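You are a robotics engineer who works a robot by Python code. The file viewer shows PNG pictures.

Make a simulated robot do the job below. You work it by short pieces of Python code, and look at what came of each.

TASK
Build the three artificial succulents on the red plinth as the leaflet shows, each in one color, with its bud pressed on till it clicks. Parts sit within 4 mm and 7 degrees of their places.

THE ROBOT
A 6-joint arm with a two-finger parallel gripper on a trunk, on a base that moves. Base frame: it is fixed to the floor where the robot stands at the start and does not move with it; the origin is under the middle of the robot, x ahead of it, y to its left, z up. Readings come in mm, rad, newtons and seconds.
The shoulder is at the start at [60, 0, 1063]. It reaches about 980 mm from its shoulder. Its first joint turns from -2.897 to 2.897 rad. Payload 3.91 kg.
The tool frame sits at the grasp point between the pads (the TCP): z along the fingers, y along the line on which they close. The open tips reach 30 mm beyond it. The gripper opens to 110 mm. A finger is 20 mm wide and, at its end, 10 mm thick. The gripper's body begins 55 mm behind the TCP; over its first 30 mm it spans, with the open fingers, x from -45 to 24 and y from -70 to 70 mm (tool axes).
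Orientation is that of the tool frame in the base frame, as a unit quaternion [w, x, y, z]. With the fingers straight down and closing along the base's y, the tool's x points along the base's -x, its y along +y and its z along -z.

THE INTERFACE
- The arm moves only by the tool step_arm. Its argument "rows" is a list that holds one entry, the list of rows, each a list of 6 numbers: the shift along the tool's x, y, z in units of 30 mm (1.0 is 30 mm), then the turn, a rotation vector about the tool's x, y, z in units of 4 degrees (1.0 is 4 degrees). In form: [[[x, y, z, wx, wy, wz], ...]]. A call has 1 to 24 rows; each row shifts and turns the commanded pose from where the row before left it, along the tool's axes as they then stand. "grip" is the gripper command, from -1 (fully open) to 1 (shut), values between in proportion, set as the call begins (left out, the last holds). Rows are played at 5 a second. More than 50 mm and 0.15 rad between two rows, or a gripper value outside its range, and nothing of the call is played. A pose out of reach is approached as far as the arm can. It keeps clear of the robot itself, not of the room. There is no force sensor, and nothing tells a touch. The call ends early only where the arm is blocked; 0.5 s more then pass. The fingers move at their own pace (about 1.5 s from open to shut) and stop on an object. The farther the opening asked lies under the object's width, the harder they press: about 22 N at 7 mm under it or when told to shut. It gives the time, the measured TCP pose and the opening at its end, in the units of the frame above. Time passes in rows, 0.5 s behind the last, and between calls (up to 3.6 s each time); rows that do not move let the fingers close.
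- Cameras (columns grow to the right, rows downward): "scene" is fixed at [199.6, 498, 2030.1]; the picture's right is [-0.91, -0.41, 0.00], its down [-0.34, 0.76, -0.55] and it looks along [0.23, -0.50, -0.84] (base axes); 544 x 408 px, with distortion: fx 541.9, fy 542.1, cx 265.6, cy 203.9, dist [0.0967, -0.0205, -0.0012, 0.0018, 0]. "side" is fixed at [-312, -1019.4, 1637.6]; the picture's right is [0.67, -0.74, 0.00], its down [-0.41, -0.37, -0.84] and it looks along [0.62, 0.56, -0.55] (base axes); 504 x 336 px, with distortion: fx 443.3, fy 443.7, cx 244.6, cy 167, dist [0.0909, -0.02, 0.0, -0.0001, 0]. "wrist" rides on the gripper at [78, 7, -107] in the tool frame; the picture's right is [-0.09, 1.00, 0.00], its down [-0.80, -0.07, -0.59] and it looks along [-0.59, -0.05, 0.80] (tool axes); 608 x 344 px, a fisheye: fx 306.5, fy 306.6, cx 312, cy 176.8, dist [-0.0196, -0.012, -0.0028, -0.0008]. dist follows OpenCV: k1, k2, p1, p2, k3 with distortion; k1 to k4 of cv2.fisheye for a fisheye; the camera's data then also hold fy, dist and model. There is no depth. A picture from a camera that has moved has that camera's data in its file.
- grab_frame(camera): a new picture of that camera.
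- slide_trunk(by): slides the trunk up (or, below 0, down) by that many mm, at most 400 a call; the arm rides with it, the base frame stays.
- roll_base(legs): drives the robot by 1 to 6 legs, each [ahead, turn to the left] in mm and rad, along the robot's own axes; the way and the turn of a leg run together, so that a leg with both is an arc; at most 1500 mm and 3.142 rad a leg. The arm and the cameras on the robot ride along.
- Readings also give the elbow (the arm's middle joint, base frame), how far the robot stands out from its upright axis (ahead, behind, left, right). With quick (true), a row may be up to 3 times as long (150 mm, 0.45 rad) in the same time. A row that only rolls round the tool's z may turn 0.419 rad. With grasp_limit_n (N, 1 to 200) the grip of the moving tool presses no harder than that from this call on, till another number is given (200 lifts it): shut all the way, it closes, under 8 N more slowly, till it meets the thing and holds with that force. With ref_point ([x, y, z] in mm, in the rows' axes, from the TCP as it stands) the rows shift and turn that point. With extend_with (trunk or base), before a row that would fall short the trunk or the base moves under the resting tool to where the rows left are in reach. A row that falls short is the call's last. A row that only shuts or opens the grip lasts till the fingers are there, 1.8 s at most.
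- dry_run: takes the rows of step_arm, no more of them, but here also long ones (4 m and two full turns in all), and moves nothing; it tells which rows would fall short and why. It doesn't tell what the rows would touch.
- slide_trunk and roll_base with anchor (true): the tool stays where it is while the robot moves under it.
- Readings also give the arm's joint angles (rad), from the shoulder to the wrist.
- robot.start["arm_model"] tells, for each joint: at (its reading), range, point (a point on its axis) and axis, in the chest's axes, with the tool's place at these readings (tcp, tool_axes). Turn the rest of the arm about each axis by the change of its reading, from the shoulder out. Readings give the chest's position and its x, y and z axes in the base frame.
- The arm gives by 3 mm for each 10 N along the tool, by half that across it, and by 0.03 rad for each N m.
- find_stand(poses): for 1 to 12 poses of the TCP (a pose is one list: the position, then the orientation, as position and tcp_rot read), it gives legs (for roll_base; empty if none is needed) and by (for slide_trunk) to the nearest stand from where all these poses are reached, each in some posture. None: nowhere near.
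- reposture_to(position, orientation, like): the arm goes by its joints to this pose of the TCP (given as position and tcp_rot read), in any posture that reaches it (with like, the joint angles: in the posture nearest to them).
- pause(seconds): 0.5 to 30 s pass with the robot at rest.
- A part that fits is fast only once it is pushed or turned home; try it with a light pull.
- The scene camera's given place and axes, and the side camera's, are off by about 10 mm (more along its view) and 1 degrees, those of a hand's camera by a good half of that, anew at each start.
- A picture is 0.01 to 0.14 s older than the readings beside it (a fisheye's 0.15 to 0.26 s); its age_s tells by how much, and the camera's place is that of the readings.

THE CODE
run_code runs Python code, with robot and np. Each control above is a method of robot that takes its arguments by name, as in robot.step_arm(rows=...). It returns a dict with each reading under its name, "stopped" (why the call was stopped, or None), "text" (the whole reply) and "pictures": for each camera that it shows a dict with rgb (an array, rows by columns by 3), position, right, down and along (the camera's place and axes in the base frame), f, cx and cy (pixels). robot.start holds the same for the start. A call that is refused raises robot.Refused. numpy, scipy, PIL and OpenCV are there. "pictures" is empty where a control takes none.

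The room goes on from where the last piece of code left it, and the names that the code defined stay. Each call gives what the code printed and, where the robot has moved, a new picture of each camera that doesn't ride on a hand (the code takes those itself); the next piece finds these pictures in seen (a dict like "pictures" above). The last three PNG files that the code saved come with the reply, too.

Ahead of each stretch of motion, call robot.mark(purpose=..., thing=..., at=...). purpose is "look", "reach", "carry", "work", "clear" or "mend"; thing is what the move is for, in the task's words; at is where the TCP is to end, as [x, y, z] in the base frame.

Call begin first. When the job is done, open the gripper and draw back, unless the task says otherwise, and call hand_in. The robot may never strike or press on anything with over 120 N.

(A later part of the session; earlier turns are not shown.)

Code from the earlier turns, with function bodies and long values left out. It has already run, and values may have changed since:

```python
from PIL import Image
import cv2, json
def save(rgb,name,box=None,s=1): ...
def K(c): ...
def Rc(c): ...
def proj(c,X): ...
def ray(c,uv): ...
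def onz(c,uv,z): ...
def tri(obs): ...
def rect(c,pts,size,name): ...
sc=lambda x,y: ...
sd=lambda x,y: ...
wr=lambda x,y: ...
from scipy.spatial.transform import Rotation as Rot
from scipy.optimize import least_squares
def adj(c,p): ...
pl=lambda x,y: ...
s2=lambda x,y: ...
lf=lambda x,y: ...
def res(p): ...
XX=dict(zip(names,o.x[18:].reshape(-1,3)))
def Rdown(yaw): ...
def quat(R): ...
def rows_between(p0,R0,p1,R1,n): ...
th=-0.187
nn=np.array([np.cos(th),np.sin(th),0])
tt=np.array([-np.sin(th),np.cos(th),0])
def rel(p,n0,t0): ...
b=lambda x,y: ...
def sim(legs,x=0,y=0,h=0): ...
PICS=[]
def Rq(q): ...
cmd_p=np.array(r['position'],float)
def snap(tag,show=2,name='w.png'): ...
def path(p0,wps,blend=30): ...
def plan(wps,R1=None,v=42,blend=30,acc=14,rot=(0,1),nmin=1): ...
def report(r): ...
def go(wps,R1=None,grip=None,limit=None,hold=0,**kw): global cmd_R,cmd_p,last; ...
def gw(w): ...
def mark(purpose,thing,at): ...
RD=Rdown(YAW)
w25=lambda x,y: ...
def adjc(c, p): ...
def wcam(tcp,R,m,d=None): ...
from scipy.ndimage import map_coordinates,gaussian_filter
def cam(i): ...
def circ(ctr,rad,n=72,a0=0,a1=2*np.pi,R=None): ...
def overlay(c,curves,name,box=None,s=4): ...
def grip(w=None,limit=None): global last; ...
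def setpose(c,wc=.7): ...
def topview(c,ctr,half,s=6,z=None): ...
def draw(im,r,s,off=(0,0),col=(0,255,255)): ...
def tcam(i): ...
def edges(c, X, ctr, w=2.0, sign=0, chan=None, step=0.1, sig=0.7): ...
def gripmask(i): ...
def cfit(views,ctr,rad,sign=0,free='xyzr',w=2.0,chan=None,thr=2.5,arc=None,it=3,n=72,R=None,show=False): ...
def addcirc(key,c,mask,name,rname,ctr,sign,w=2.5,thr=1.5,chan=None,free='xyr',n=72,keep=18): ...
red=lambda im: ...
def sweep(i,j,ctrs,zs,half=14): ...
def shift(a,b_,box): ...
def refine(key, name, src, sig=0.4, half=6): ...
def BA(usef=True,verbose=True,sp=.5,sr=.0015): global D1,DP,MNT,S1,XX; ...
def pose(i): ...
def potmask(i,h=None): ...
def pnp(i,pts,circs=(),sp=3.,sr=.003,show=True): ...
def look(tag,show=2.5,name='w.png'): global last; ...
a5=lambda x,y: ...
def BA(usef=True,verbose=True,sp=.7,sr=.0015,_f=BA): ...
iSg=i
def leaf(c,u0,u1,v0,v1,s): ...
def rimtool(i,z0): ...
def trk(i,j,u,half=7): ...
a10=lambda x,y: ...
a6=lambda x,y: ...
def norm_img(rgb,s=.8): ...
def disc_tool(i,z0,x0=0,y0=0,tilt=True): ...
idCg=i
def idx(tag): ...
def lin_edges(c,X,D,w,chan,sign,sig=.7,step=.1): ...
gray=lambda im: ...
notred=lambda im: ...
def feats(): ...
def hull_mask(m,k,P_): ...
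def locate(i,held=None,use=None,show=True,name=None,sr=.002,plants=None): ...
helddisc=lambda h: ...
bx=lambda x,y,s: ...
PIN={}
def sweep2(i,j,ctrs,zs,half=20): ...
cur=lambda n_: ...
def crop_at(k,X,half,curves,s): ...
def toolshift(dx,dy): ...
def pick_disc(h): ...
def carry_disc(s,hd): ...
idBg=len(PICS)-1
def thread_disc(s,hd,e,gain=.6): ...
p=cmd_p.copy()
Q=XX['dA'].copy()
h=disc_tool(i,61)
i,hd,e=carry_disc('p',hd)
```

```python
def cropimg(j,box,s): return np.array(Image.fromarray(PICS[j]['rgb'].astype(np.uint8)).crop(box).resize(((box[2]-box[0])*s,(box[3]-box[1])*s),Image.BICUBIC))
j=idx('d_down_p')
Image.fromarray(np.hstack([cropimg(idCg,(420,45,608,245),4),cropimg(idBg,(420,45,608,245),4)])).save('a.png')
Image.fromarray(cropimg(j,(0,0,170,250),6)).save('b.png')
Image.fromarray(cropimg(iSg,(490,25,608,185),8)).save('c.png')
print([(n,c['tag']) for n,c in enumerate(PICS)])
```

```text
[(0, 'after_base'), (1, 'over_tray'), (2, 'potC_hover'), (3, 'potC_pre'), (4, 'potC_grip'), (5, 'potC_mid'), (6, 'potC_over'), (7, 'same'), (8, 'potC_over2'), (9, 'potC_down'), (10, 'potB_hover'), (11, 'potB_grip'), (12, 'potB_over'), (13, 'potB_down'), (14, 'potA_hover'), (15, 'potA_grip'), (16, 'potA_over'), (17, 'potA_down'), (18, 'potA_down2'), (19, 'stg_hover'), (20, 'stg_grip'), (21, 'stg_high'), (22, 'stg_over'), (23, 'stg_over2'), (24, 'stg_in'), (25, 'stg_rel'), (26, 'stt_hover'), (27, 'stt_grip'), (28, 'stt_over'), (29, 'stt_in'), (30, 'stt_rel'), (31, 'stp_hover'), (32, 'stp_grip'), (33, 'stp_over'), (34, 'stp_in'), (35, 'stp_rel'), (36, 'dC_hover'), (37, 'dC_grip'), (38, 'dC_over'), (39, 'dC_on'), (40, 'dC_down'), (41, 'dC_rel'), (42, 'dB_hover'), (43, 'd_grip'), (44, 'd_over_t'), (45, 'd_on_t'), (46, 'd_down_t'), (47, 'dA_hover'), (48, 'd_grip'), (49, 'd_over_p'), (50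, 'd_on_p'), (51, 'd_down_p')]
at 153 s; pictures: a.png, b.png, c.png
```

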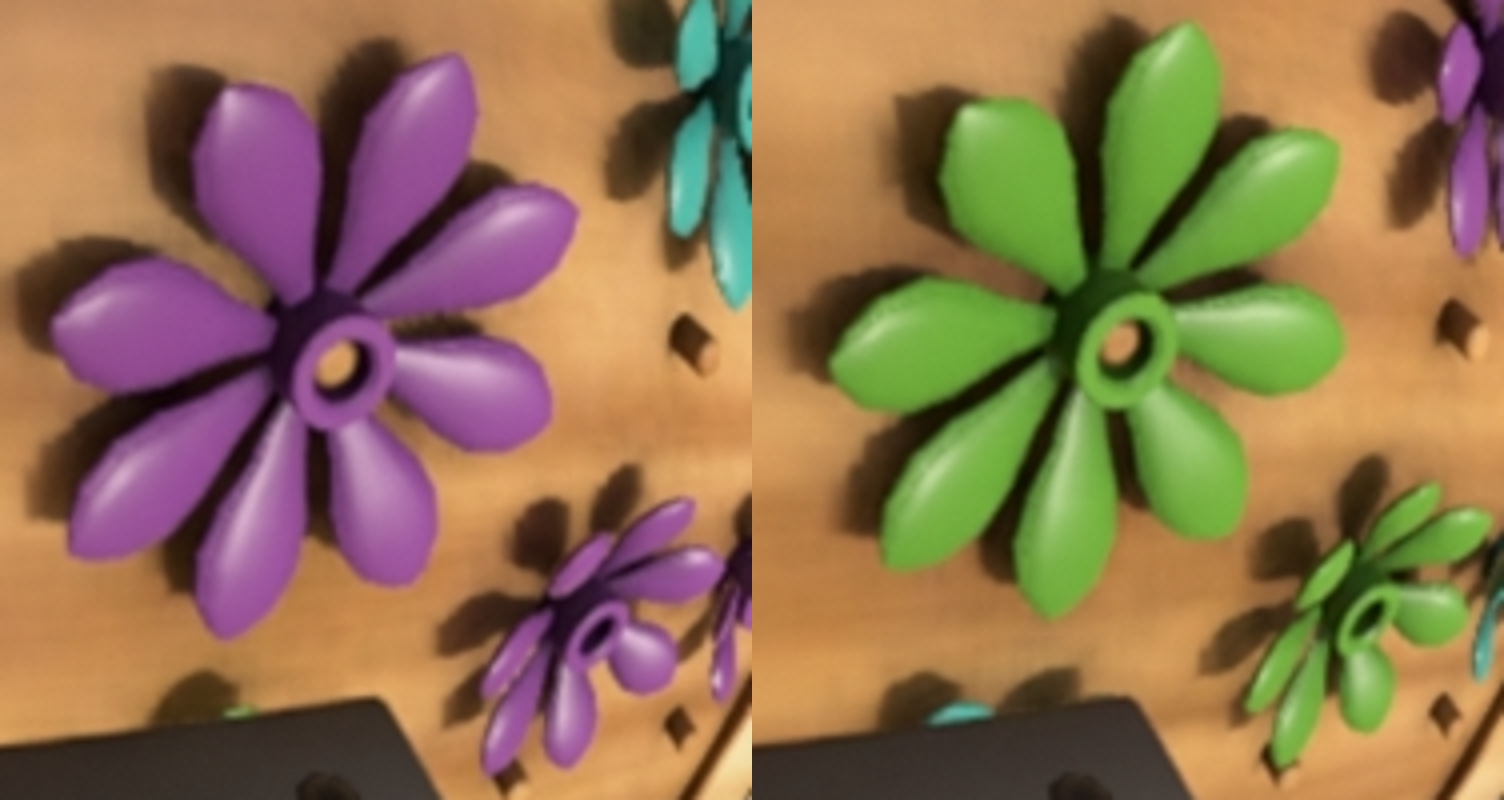

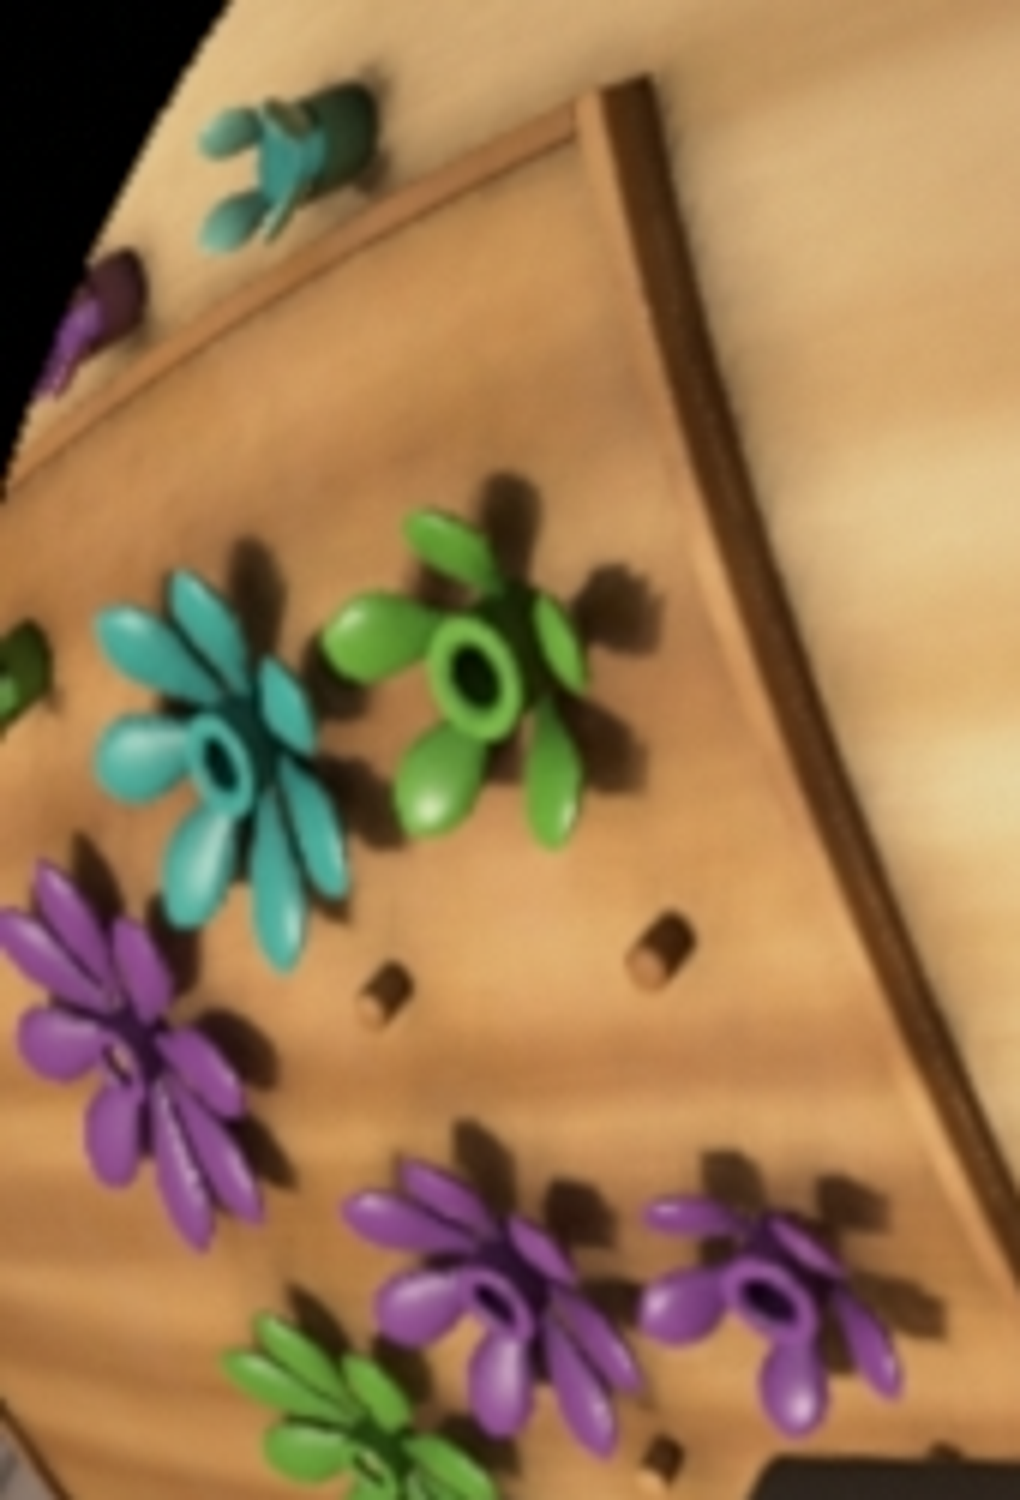

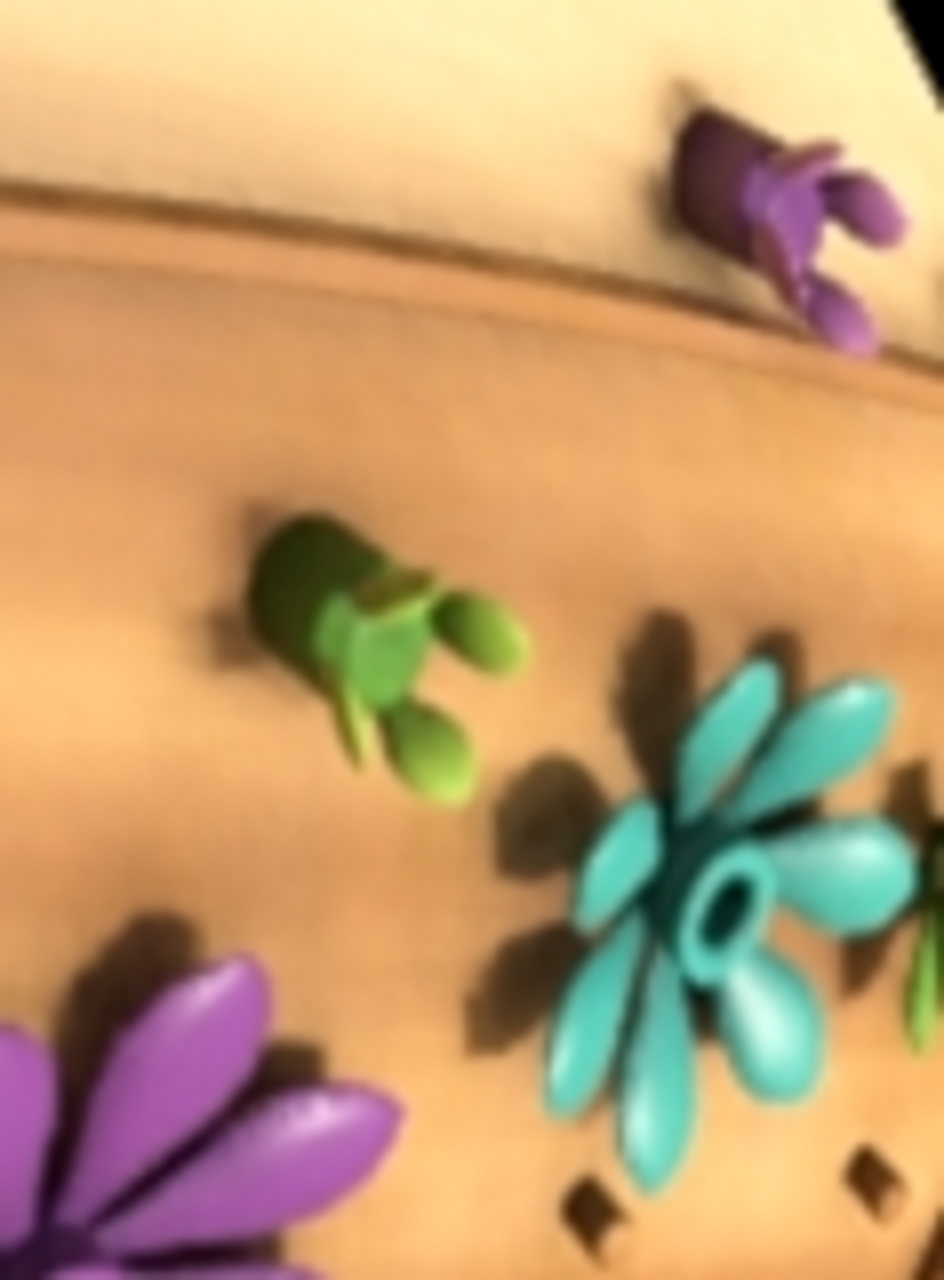

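```python
import time
Z0=803.3
KN=np.array([0,.25,.5,.68,.82,.93,1.])
NL=dict(L=8,M=7,S=5,B=4)
SH={'L':np.r_[8,5,49,21,0, 2,5.5,8.5,9.8,8.5,5,1, .4, 9,12.1],
    'M':np.r_[8,5,38,26,0, 2,4.5,7,8,7,4.5,1, .4, 9,13.2],
    'S':np.r_[8,5,28,27,0, 2,4,6,7,6,4,1, .4, 9,13.2]}
_a=np.linspace(0,2*np.pi,12,endpoint=False)
def parts(ty,sh):
    r0,z0,r1,z1,bend=sh[:5]; W_=np.abs(sh[5:12]); th=sh[12]; d=np.array([r1-r0,z1-z0]);d/=np.linalg.norm(d); nr=np.array([-d[1],d[0]])
    c=np.array([r0,z0])+KN[:,None]*np.array([r1-r0,z1-z0])+(bend*4*KN*(1-KN))[:,None]*nr
    rz=c[:,None,:]+(W_*th)[:,None,None]*np.sin(_a)[None,:,None]*nr; y=W_[:,None]*np.cos(_a)[None]
    leaf=np.stack([rz[...,0],y,rz[...,1]],-1).reshape(-1,3)
    out=[leaf@Rot.from_euler('z',2*np.pi*k/NL[ty]).as_matrix().T for k in range(NL[ty])]
    out.append(np.vstack([circ([0,0,0],sh[13],42),circ([0,0,sh[14]],sh[13],42)]))
    return np.array(out)
_t=np.linspace(0,2*np.pi,48,endpoint=False); ND=np.c_[np.cos(_t),np.sin(_t)]
def sdist(k,PP,u):
    U=proj(k,PP.reshape(-1,3)).reshape(len(PP),-1,2); h=(U@ND.T).max(1)
    return ((u@ND.T)[:,None,:]-h[None]).max(2).min(1)
def place(PP,x,y,z,yaw): return PP@Rot.from_euler('z',yaw).as_matrix().T+np.array([x,y,z])
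def score(rgb,col=None):
    im=gaussian_filter(rgb.astype(float),(.5,.5,0)); R_,G_,B_=im[...,0],im[...,1],im[...,2]
    g=G_-R_-np.clip((B_-.45*G_),0,60)*.3-2; p=B_-G_-3
    return np.maximum(g,p) if col is None else p if col=='p' else g
def contour(i,mask=None,col=None):
    s=cv2.resize(score(PICS[i]['rgb'],col).astype(np.float32),None,fx=4,fy=4,interpolation=cv2.INTER_CUBIC)
    cs,_=cv2.findContours((s>0).astype(np.uint8),cv2.RETR_LIST,cv2.CHAIN_APPROX_NONE)
    u=np.vstack([c[::5,0,:] for c in cs if len(c)>40]).astype(float); u=(u+.5)/4-.5
    m=cv2.dilate(gripmask(i) if mask is None else mask,np.ones((5,5),np.uint8))
    ok=(u[:,0]>3)&(u[:,0]<604)&(u[:,1]>3)&(u[:,1]<340)&(np.hypot(u[:,0]-312,u[:,1]-176.8)<312)
    ok&=m[np.clip(u[:,1].round().astype(int),0,343),np.clip(u[:,0].round().astype(int),0,607)]==0
    return u[ok]
ROS=['Lg','Lt','Lp','Mg','Mt','Mp','Sg','St','Sp']
VIEW=[1,2,5,10,14,16,19,20,31,33,34,36,37,42,43,47,48,49,51]
for j in VIEW:
    if j not in DP: DP[j]=np.r_[(PICS[j]['tcp_read']-PICS[j]['tcp'])*.6,0,0,0]
CON={j:contour(j) for j in VIEW}
POS={}
for n_ in ROS:
    best=[]
    PP=parts(n_[0],SH[n_[0]])
    for yaw in np.arange(0,2*np.pi/NL[n_[0]],np.radians(2)):
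        cst=0
        for j in VIEW:
            k=cam(j); c0=proj(k,XX[n_])[0]; rad=306*SH[n_[0]][2]/np.linalg.norm(XX[n_]-k['position'])*1.1
            u=CON[j][np.linalg.norm(CON[j]-c0,axis=1)<rad]
            if len(u)>10: cst+=np.minimum(np.abs(sdist(k,place(PP,*XX[n_][:2],Z0,yaw),u[::2])),3).sum()
        best.append((cst,yaw))
    POS[n_]=np.r_[XX[n_][:2],min(best)[1]]; print(n_,POS[n_][:2].round(1),round(np.degrees(POS[n_][2]-th),1),round(min(best)[0]),round(max(best)[0]))
```

```text
Lg [ 572.6 -454.3] 44.7 3645 4377
Lt [ 685.2 -475.7] 16.7 2216 2951
Lp [ 459.5 -433.5] 34.7 4295 5442
Mg [ 652.  -375.8] 16.7 1271 1349
Mt [ 425.6 -334.1] 50.7 2473 2711
Mp [ 538.3 -354.5] 20.7 2801 2926
Sg [ 439.2 -261.5] 26.7 1259 1468
St [ 664.3 -304.6] 36.7 533 585
Sp [ 551.8 -282.7] 58.7 1194 1340
at 153 s; pictures: none, as the robot has not moved
```

```python
from scipy.sparse import lil_matrix
def rosfit(gate):
    global SH,POS
    blocks=[]
    for j in VIEW:
        k=cam(j); u=CON[j]; D=np.array([sdist(k,place(parts(n_[0],SH[n_[0]]),*POS[n_][:2],Z0,POS[n_][2]),u) for n_ in ROS])
        a=D.argmin(0); dm=D.min(0)
        for q,n_ in enumerate(ROS):
            s=(a==q)&(np.abs(dm)<gate)
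            if s.sum()>15: blocks.append((j,n_,u[s][::max(1,s.sum()//70)]))
    tys='LMS'; o1=45; o2=o1+27
    p0=np.r_[np.concatenate([SH[t] for t in tys]),np.concatenate([POS[n_] for n_ in ROS]),np.concatenate([DP[j] for j in VIEW])]
    def res(p):
        PP={t:parts(t,p[15*q:15*q+15]) for q,t in enumerate(tys)}; ks={j:wcam(PICS[j]['tcp'],PICS[j]['R'],MNT,p[o2+6*q:o2+6*q+6]) for q,j in enumerate(VIEW)}
        PL={n_:place(PP[n_[0]],*p[o1+3*q:o1+3*q+2],Z0,p[o1+3*q+2]) for q,n_ in enumerate(ROS)}
        r=[sdist(ks[j],PL[n_],u)/.5 for j,n_,u in blocks]
        r.append((p[o2:]-DP0)/np.tile([.4,.4,.4,.001,.001,.001],len(VIEW))); r.append((p[:45]-SH0)/np.tile(np.r_[1,2,5,5,2,[2]*7,.3,1,.3],3))
        return np.concatenate(r)
    m=sum(len(b[2]) for b in blocks); Sp=lil_matrix((m+6*len(VIEW)+45,len(p0)),dtype=int); a=0
    for j,n_,u in blocks:
        q=tys.index(n_[0]);Sp[a:a+len(u),15*q:15*q+15]=1;q=ROS.index(n_);Sp[a:a+len(u),o1+3*q:o1+3*q+3]=1;q=VIEW.index(j);Sp[a:a+len(u),o2+6*q:o2+6*q+6]=1;a+=len(u)
    for q in range(6*len(VIEW)): Sp[a+q,o2+q]=1
    for q in range(45): Sp[a+6*len(VIEW)+q,q]=1
    xs=np.r_[np.ones(45),np.tile([1,1,.03],9),np.tile([1,1,1,.004,.004,.004],len(VIEW))]
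    o=least_squares(res,p0,jac_sparsity=Sp,loss='soft_l1',x_scale=xs,max_nfev=12,diff_step=None); p=o.x
    SH.update({t:p[15*q:15*q+15] for q,t in enumerate(tys)}); POS={n_:p[o1+3*q:o1+3*q+3] for q,n_ in enumerate(ROS)}
    for q,j in enumerate(VIEW): DP[j]=p[o2+6*q:o2+6*q+6]
    print('n',m,'median px',np.median(np.abs(o.fun[:m]))*.5)
DP0=np.concatenate([DP[j] for j in VIEW]); SH0=np.concatenate([SH[t] for t in 'LMS'])
t0=time.time()
for gate in(4,2,1.5): rosfit(gate); print(time.time()-t0)
for t in 'LMS': print(t,SH[t].round(2))
for n_ in ROS: print(n_,POS[n_][:2].round(1),(POS[n_][:2]-XX[n_][:2]).round(1),round(np.degrees(POS[n_][2]-th),1))
def drawmodel(k,PPs,box,s,pts=None):
    im=overlay(k,[],None,box,s)
    for PP in PPs:
        for P_ in PP:
            hl=cv2.convexHull(((proj(k,P_)+.5-np.array(box[:2]))*s*16).astype(np.int32)); cv2.polylines(im,[hl],True,(255,255,0),1,cv2.LINE_AA,4)
    if pts is not None:
        for u in (pts+.5-np.array(box[:2]))*s: cv2.circle(im,(int(u[0]),int(u[1])),1,(255,0,0),-1)
    return im
allm=[place(parts(n_[0],SH[n_[0]]),*POS[n_][:2],Z0,POS[n_][2]) for n_ in ROS]
Image.fromarray(drawmodel(cam(51),allm,(0,70,170,250),7)).save('a.png');Image.fromarray(drawmodel(cam(37),allm,(420,25,608,245),6)).save('b.png')
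```

```text
n 8928 median px 0.3421003735458257
18.1228609085083
n 9143 median px 0.30255864345596706
35.11104226112366
n 9075 median px 0.2943562331591636
59.48355269432068
L [10.11  3.26 49.44 12.09 -0.74  2.62  6.61  9.75 10.4   8.51  5.06  0.69  0.42  8.45 -2.55]
M [13.84  3.73 37.66 16.95 -0.14  4.83  6.87  8.49  8.03  6.38  3.21  0.08  0.4   9.99 11.59]
S [10.02  3.78 28.49 18.97 -0.29 -3.18  5.37  7.03  7.06  4.62  1.66 -0.02  0.28  9.11 12.15]
Lg [ 573.8 -454.6] [ 1.1 -0.3] 45.1
Lt [ 687.3 -476. ] [ 2.  -0.3] 17.1
Lp [ 460.4 -433.3] [0.9 0.2] 34.1
Mg [ 653.2 -374.9] [1.2 0.9] 33.2
Mt [ 426.2 -332.9] [0.6 1.2] 50.1
Mp [ 539.4 -354.1] [1.1 0.5] 15.7
Sg [ 439.5 -261. ] [0.3 0.5] 22.0
St [ 666.1 -303.4] [1.9 1.2] 39.6
Sp [ 552.6 -282.2] [0.8 0.5] 56.1
at 153 s; pictures: a.png, b.png
```

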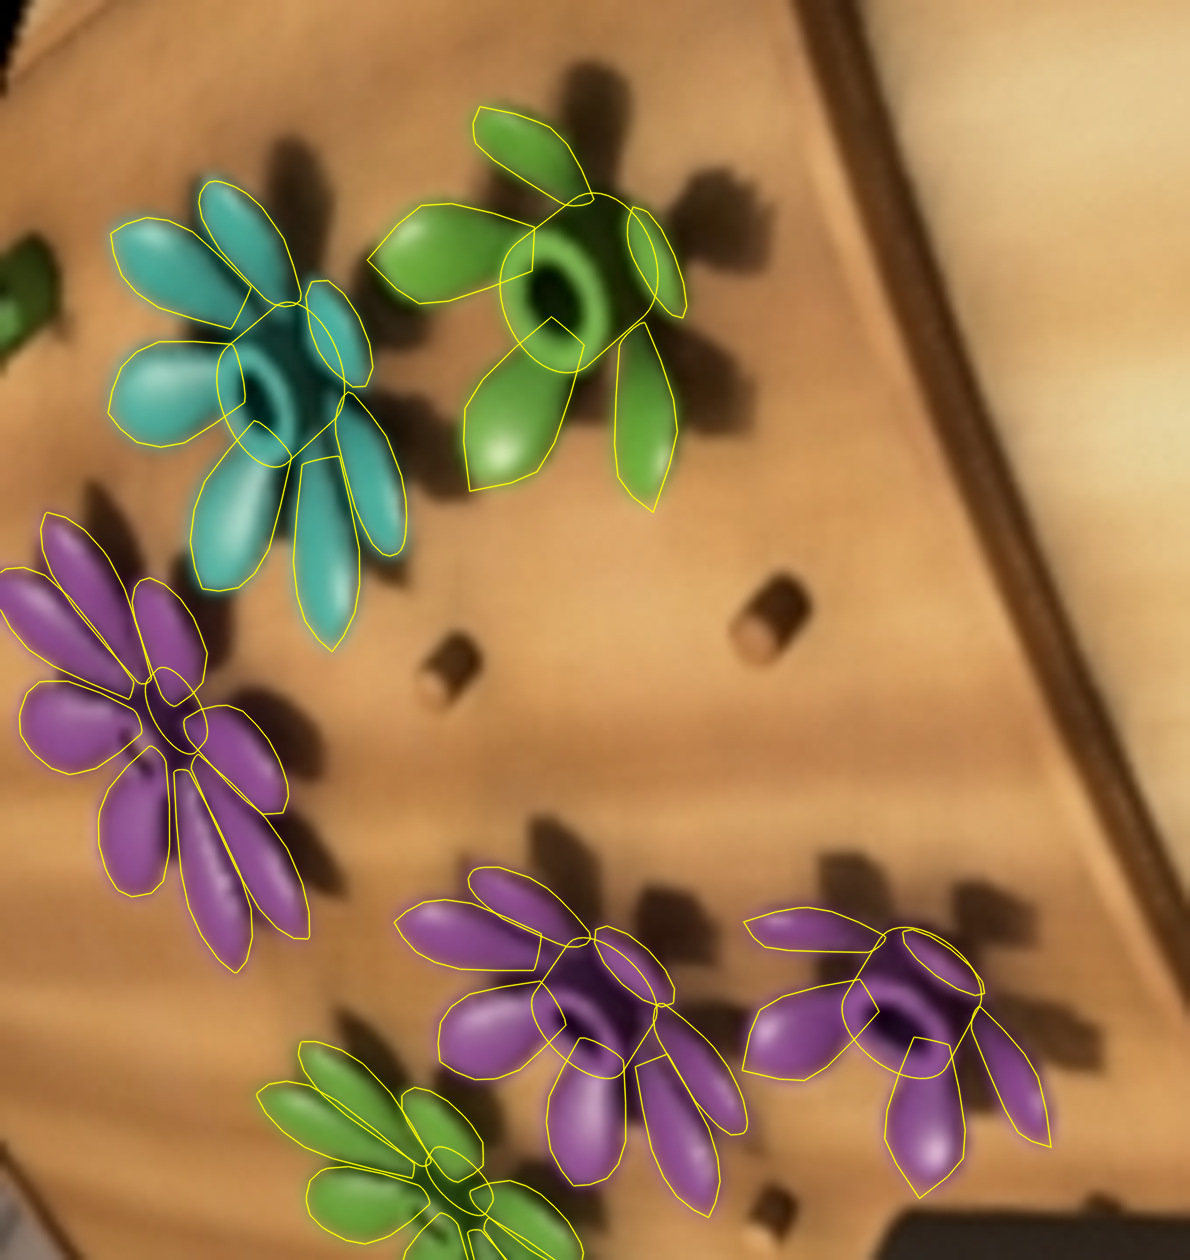

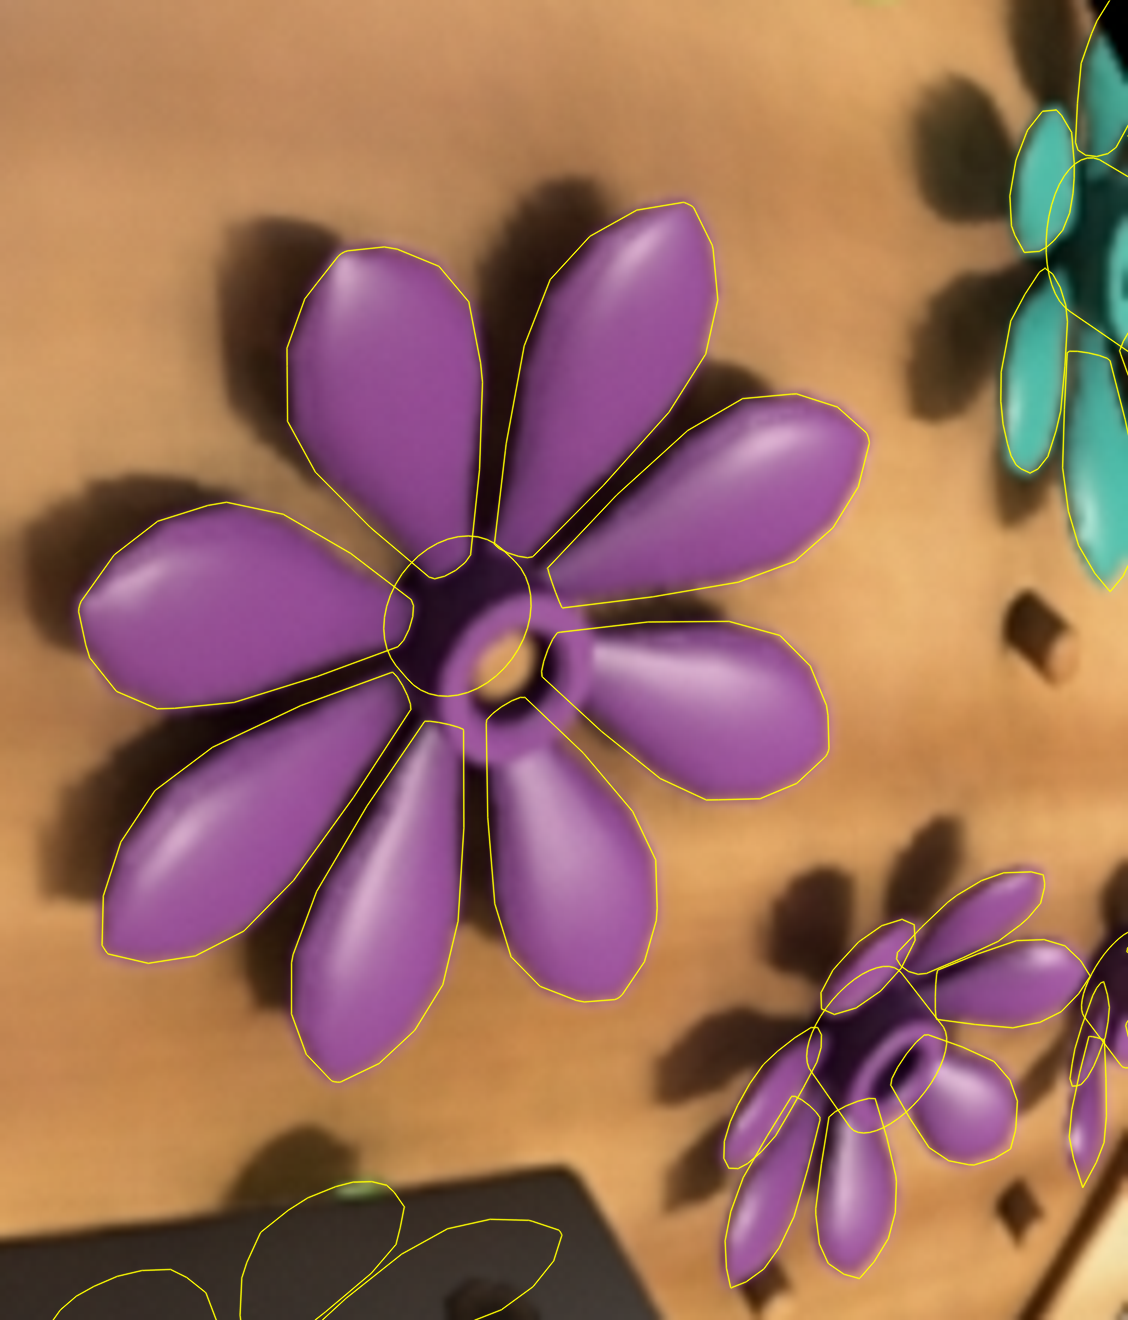

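```python
for t in 'LMS': SH[t][13]=9; SH[t][14]=dict(L=12.1,M=13,S=13)[t]
def leafpts(U,V_):
    O=XX['lfBL'];ex=XX['lfBR']-O;ex/=np.linalg.norm(ex);ey=(XX['lfTL']+XX['lfTR']-XX['lfBL']-XX['lfBR'])/2;ey-=ex*(ey@ex);ey/=np.linalg.norm(ey)
    return O+U.reshape(-1,1)*ex+V_.reshape(-1,1)*ey
CTR={'g':(215+256/7,80-242/7),'t':(215+686/7,80-242/7),'p':(215+1115/7,80-242/7)}
s_=8;g_=np.arange(-28,28,1/s_);U,V_=np.meshgrid(g_,-g_)
tiles=[]
for j in (5,21,38,39,44,45,49,50,22,28,33,8,12,16):
    k=cam(j); m=gripmask(j)
    if j in(38,39,44,45,49,50): hull_mask(m,tcam(j),helddisc(np.array([-1,0,32.]))*[1.05,1.05,1])
    if j in(5,8,12,16): m=potmask(j)
    m=cv2.dilate(m,np.ones((3,3),np.uint8))
    for s in 'gtp':
        u=proj(k,leafpts(U+CTR[s][0],V_+CTR[s][1])).astype(np.float32); mx,my=u[:,0].reshape(U.shape),u[:,1].reshape(U.shape)
        im=cv2.remap(k['rgb'].astype(np.float32),mx,my,cv2.INTER_LANCZOS4); ok=cv2.remap(m,mx,my,cv2.INTER_NEAREST,borderValue=1)==0
        fr=ok[np.hypot(U,V_)<22].mean(); res_=np.sqrt(abs(np.linalg.det(np.array([[mx[224,232]-mx[224,224],my[224,232]-my[224,224]],[mx[232,224]-mx[224,224],my[232,224]-my[224,224]]]))))
        if fr>.45: tiles.append((j,s,im,ok,res_,fr))
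print([(j,s,round(float(r_),2),round(float(fr),2)) for j,s,im,ok,r_,fr in tiles])
tl=sorted(tiles,key=lambda t:-t[4])[:12]
Image.fromarray(np.vstack([np.hstack([np.clip(t[2]*1.3,0,255).astype(np.uint8) for t in tl[a:a+4]]) for a in(0,4,8)])).save('a.png')
```

```text
[(21, 'g', 0.67, 1.0), (21, 't', 0.61, 1.0), (21, 'p', 0.55, 1.0), (38, 'g', 0.74, 0.56), (38, 't', 0.66, 0.57), (38, 'p', 0.58, 0.9), (39, 'p', 0.59, 0.92), (44, 'p', 0.75, 0.69), (22, 'p', 0.6, 0.95), (8, 'p', 0.6, 0.82)]
Traceback (most recent call last):
  File "code66", line 21, in <module>
    Image.fromarray(np.vstack([np.hstack([np.clip(t[2]*1.3,0,255).astype(np.uint8) for t in tl[a:a+4]]) for a in(0,4,8)])).save('a.png')
                    ~~~~~~~~~^^^^^^^^^^^^^^^^^^^^^^^^^^^^^^^^^^^^^^^^^^^^^^^^^^^^^^^^^^^^^^^^^^^^^^^^^^^^^^^^^^^^^^^^^^^^
ValueError: all the input array dimensions except for the concatenation axis must match exactly, but along dimension 1, the array at index 0 has size 1792 and the array at index 2 has size 896
at 153 s; pictures: none, as the robot has not moved
```

```python
def mktiles(js):
  out=[]
  for j in js:
    k=cam(j); m=gripmask(j)
    if j in(5,8,12,16):
        m=potmask(j); m=cv2.erode(m,np.ones((5,5),np.uint8))
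    else: m=cv2.erode(m,np.ones((3,3),np.uint8))
    for s in 'gtp':
        u=proj(k,leafpts(U+CTR[s][0],V_+CTR[s][1])).astype(np.float32); mx,my=u[:,0].reshape(U.shape),u[:,1].reshape(U.shape)
        im=cv2.remap(k['rgb'].astype(np.float32),mx,my,cv2.INTER_LANCZOS4); ok=cv2.remap(m,mx,my,cv2.INTER_NEAREST,borderValue=1)==0
        fr=ok[np.hypot(U,V_)<22].mean(); res_=np.sqrt(abs(np.linalg.det(np.array([[mx[224,232]-mx[224,224],my[224,232]-my[224,224]],[mx[232,224]-mx[224,224],my[232,224]-my[224,224]]]))))
        if fr>.4: out.append((j,s,im,ok,res_,fr))
  return out
tiles=mktiles((5,21,38,39,44,45,49,50,22,28,33,8,12,16))
print([(j,s,round(float(r_),2),round(float(fr),2)) for j,s,im,ok,r_,fr in tiles])
tl=sorted(tiles,key=lambda t:-t[4])[:12]
Image.fromarray(np.vstack([np.hstack([np.clip(t[2]*1.4,0,255).astype(np.uint8) for t in tl[a:a+4]]) for a in(0,4,8)])).save('a.png')
```

```text
[(5, 'g', 0.79, 0.59), (21, 'g', 0.67, 1.0), (21, 't', 0.61, 1.0), (21, 'p', 0.55, 1.0), (38, 'g', 0.74, 0.64), (38, 't', 0.66, 0.65), (38, 'p', 0.58, 0.97), (39, 't', 0.67, 0.41), (39, 'p', 0.59, 0.99), (44, 'p', 0.75, 0.76), (45, 'p', 0.77, 0.42), (22, 'p', 0.6, 1.0), (8, 'p', 0.6, 0.97)]
at 153 s; pictures: a.png
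```

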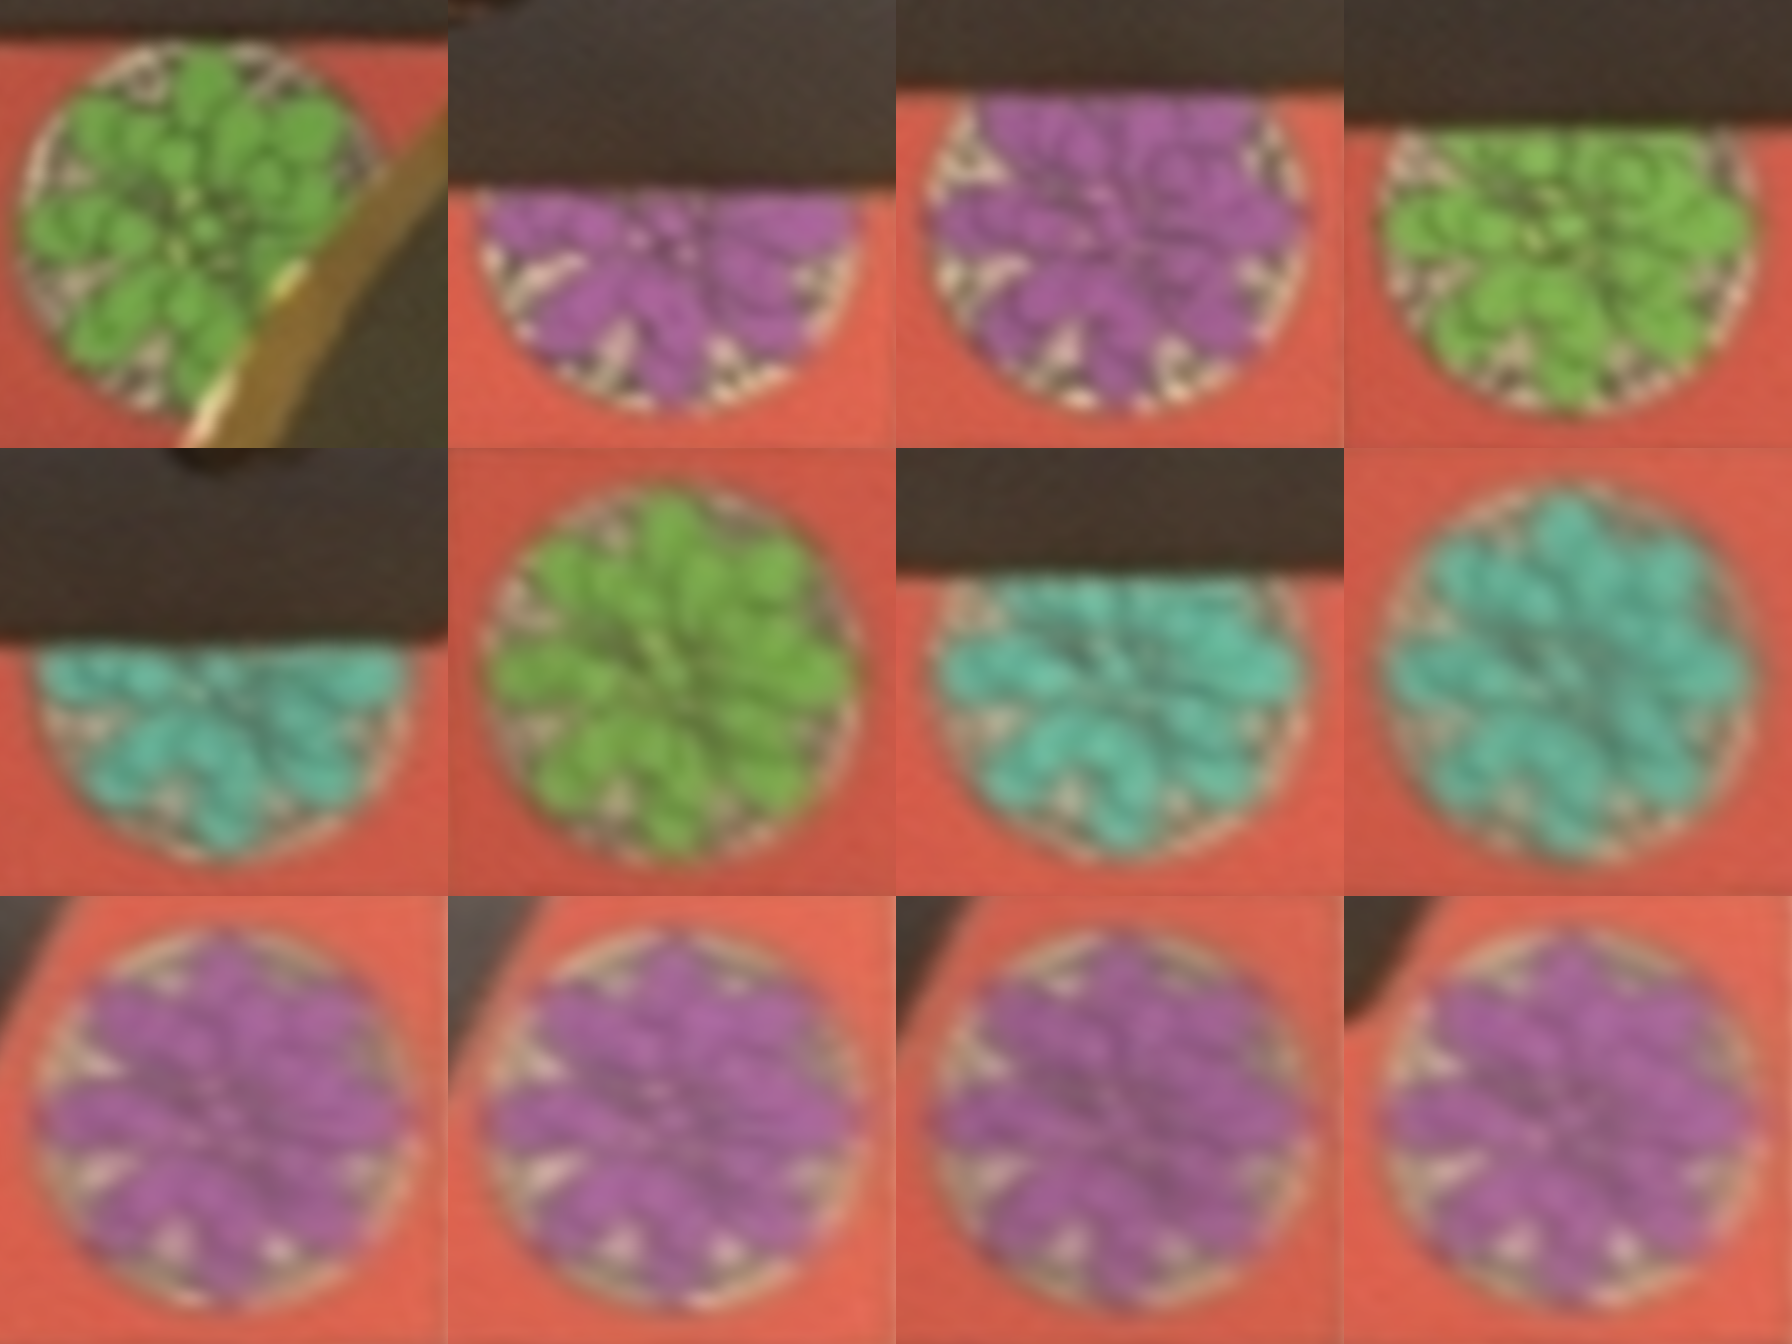

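```python
RR=np.hypot(U,V_)
def centre_tile(t):
    j,s,im,ok,r_,fr=t
    redn=gaussian_filter(im[...,0]-im[...,1]*.6-im[...,2]*.6,2)
    c=np.zeros(2);a=np.linspace(0,2*np.pi,90,endpoint=False);rs=np.arange(21,27,.1)
    f=map_coordinates(redn,[224-8*np.outer(np.sin(a),rs),224+8*np.outer(np.cos(a),rs)],order=1); o_=map_coordinates(ok.astype(float),[224-8*np.outer(np.sin(a),rs),224+8*np.outer(np.cos(a),rs)],order=1).min(1)>.99
    gq=np.gradient(f,axis=1); rb=rs[gq.argmax(1)]; o_&=gq.max(1)>np.median(gq.max(1))*.5
    o=least_squares(lambda p:(rb-23.8-p[0]*np.cos(a)-p[1]*np.sin(a))[o_],[0,0],loss='cauchy',f_scale=.3).x
    M_=np.float32([[1,0,-o[0]*8],[0,1,o[1]*8]])
    im2=cv2.warpAffine(im,M_,(448,448)); ok2=cv2.warpAffine(ok.astype(np.uint8),M_,(448,448))>0
    if j==5: ok2&=(U-V_*.75)<14
    L_=np.log(im2[...,dict(g=1,t=1,p=2)[s]]+5); w_=(cv2.erode(ok2.astype(np.uint8),np.ones((15,15)))>0)&(RR<21)
    hp=gaussian_filter(L_,2)-gaussian_filter(L_*w_,22)/(gaussian_filter(w_*1.,22)+1e-6)
    return hp,w_,o
HP=[centre_tile(t) for t in tiles]
acc=sum(hp*w_*t[4]**6 for (hp,w_,o),t in zip(HP,tiles))/(sum(w_*t[4]**6 for (hp,w_,o),t in zip(HP,tiles))+1e-9)
SCL=23.8/50.7
def outline(ty,yaw):
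    PP=place(parts(ty,SH[ty]),0,0,0,yaw); fill=np.zeros((448,448),np.uint8); ed=np.zeros((448,448),np.uint8)
    for P_ in PP[:-1]:
        hl=cv2.convexHull((np.c_[224+8*SCL*P_[:,0],224-8*SCL*P_[:,1]]*16).astype(np.int32)); cv2.fillConvexPoly(fill,hl,255,cv2.LINE_AA,4); cv2.polylines(ed,[hl],True,255,3,cv2.LINE_AA,4)
    return fill/255.,ed/255.
def model(aL,aM,aS):
    im=np.zeros((448,448))
    for ty,a in(('L',aL),('M',aM),('S',aS)):
        f,e=outline(ty,np.radians(a)); im=im*(1-f)-e
    im=gaussian_filter(im,6); return im-gaussian_filter(im,22)
def corr(a,b_,w_): a=a[w_]-a[w_].mean();b_=b_[w_]-b_[w_].mean(); return (a*b_).sum()/np.sqrt((a*a).sum()*(b_*b_).sum())
wS=(RR>6)&(RR<15);wM=(RR>10)&(RR<18.5)
sM=[(corr(model(0,a,36),acc,wM),a) for a in np.arange(0,52,2.)]; print([(a,round(c,2)) for c,a in sM]); aM=max(sM)[1]
sS=[(corr(model(0,aM,a),acc,wS),a) for a in np.arange(0,72,3.)]; print([(a,round(c,2)) for c,a in sS]); aS=max(sS)[1]
for (hp,w_,o),t in zip(HP,tiles):
    if t[4]>.64: print(t[0],t[1],max((round(corr(model(0,a,aS),hp,wM&w_),2),a) for a in range(10,36,2)),max((round(corr(model(0,aM,a),hp,wS&w_),2),a) for a in range(24,52,2)))
def vis(a): return cv2.resize(np.clip(128+a*700,0,255).astype(np.uint8),None,fx=1.6,fy=1.6,interpolation=cv2.INTER_CUBIC)
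Image.fromarray(np.vstack([np.hstack([vis(acc),vis(model(0,aM,aS)*.6)]),np.hstack([vis(HP[0][0]*HP[0][1]),vis(HP[4][0]*HP[4][1])])])).save('a.png')
```

```text
[(np.float64(0.0), np.float64(0.04)), (np.float64(2.0), np.float64(0.06)), (np.float64(4.0), np.float64(0.09)), (np.float64(6.0), np.float64(0.13)), (np.float64(8.0), np.float64(0.18)), (np.float64(10.0), np.float64(0.26)), (np.float64(12.0), np.float64(0.37)), (np.float64(14.0), np.float64(0.49)), (np.float64(16.0), np.float64(0.61)), (np.float64(18.0), np.float64(0.69)), (np.float64(20.0), np.float64(0.72)), (np.float64(22.0), np.float64(0.68)), (np.float64(24.0), np.float64(0.59)), (np.float64(26.0), np.float64(0.47)), (np.float64(28.0), np.float64(0.35)), (np.float64(30.0), np.float64(0.23)), (np.float64(32.0), np.float64(0.14)), (np.float64(34.0), np.float64(0.08)), (np.float64(36.0), np.float64(0.05)), (np.float64(38.0), np.float64(0.03)), (np.float64(40.0), np.float64(0.01)), (np.float64(42.0), np.float64(-0.0)), (np.float64(44.0), np.float64(-0.0)), (np.float64(46.0), np.float64(0.01)), (np.float64(48.0), np.float64(0.02)), (np.float64(50.0), np.float64(0.03))]
[(np.float64(0.0), np.float64(0.25)), (np.float64(3.0), np.float64(0.23)), (np.float64(6.0), np.float64(0.21)), (np.float64(9.0), np.float64(0.18)), (np.float64(12.0), np.float64(0.17)), (np.float64(15.0), np.float64(0.15)), (np.float64(18.0), np.float64(0.16)), (np.float64(21.0), np.float64(0.21)), (np.float64(24.0), np.float64(0.28)), (np.float64(27.0), np.float64(0.37)), (np.float64(30.0), np.float64(0.53)), (np.float64(33.0), np.float64(0.66)), (np.float64(36.0), np.float64(0.75)), (np.float64(39.0), np.float64(0.79)), (np.float64(42.0), np.float64(0.78)), (np.float64(45.0), np.float64(0.71)), (np.float64(48.0), np.float64(0.61)), (np.float64(51.0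), np.float64(0.48)), (np.float64(54.0), np.float64(0.38)), (np.float64(57.0), np.float64(0.32)), (np.float64(60.0), np.float64(0.27)), (np.float64(63.0), np.float64(0.21)), (np.float64(66.0), np.float64(0.22)), (np.float64(69.0), np.float64(0.25))]
5 g (np.float64(0.8), 20) (np.float64(0.83), 40)
21 g (np.float64(0.7), 20) (np.float64(0.74), 40)
38 g (np.float64(0.73), 20) (np.float64(0.78), 40)
38 t (np.float64(0.67), 20) (np.float64(0.72), 40)
39 t (np.float64(0.69), 20) (np.float64(0.76), 42)
44 p (np.float64(0.57), 20) (np.float64(0.7), 40)
45 p (np.float64(0.59), 18) (np.float64(0.67), 40)
at 153 s; pictures: a.png
```

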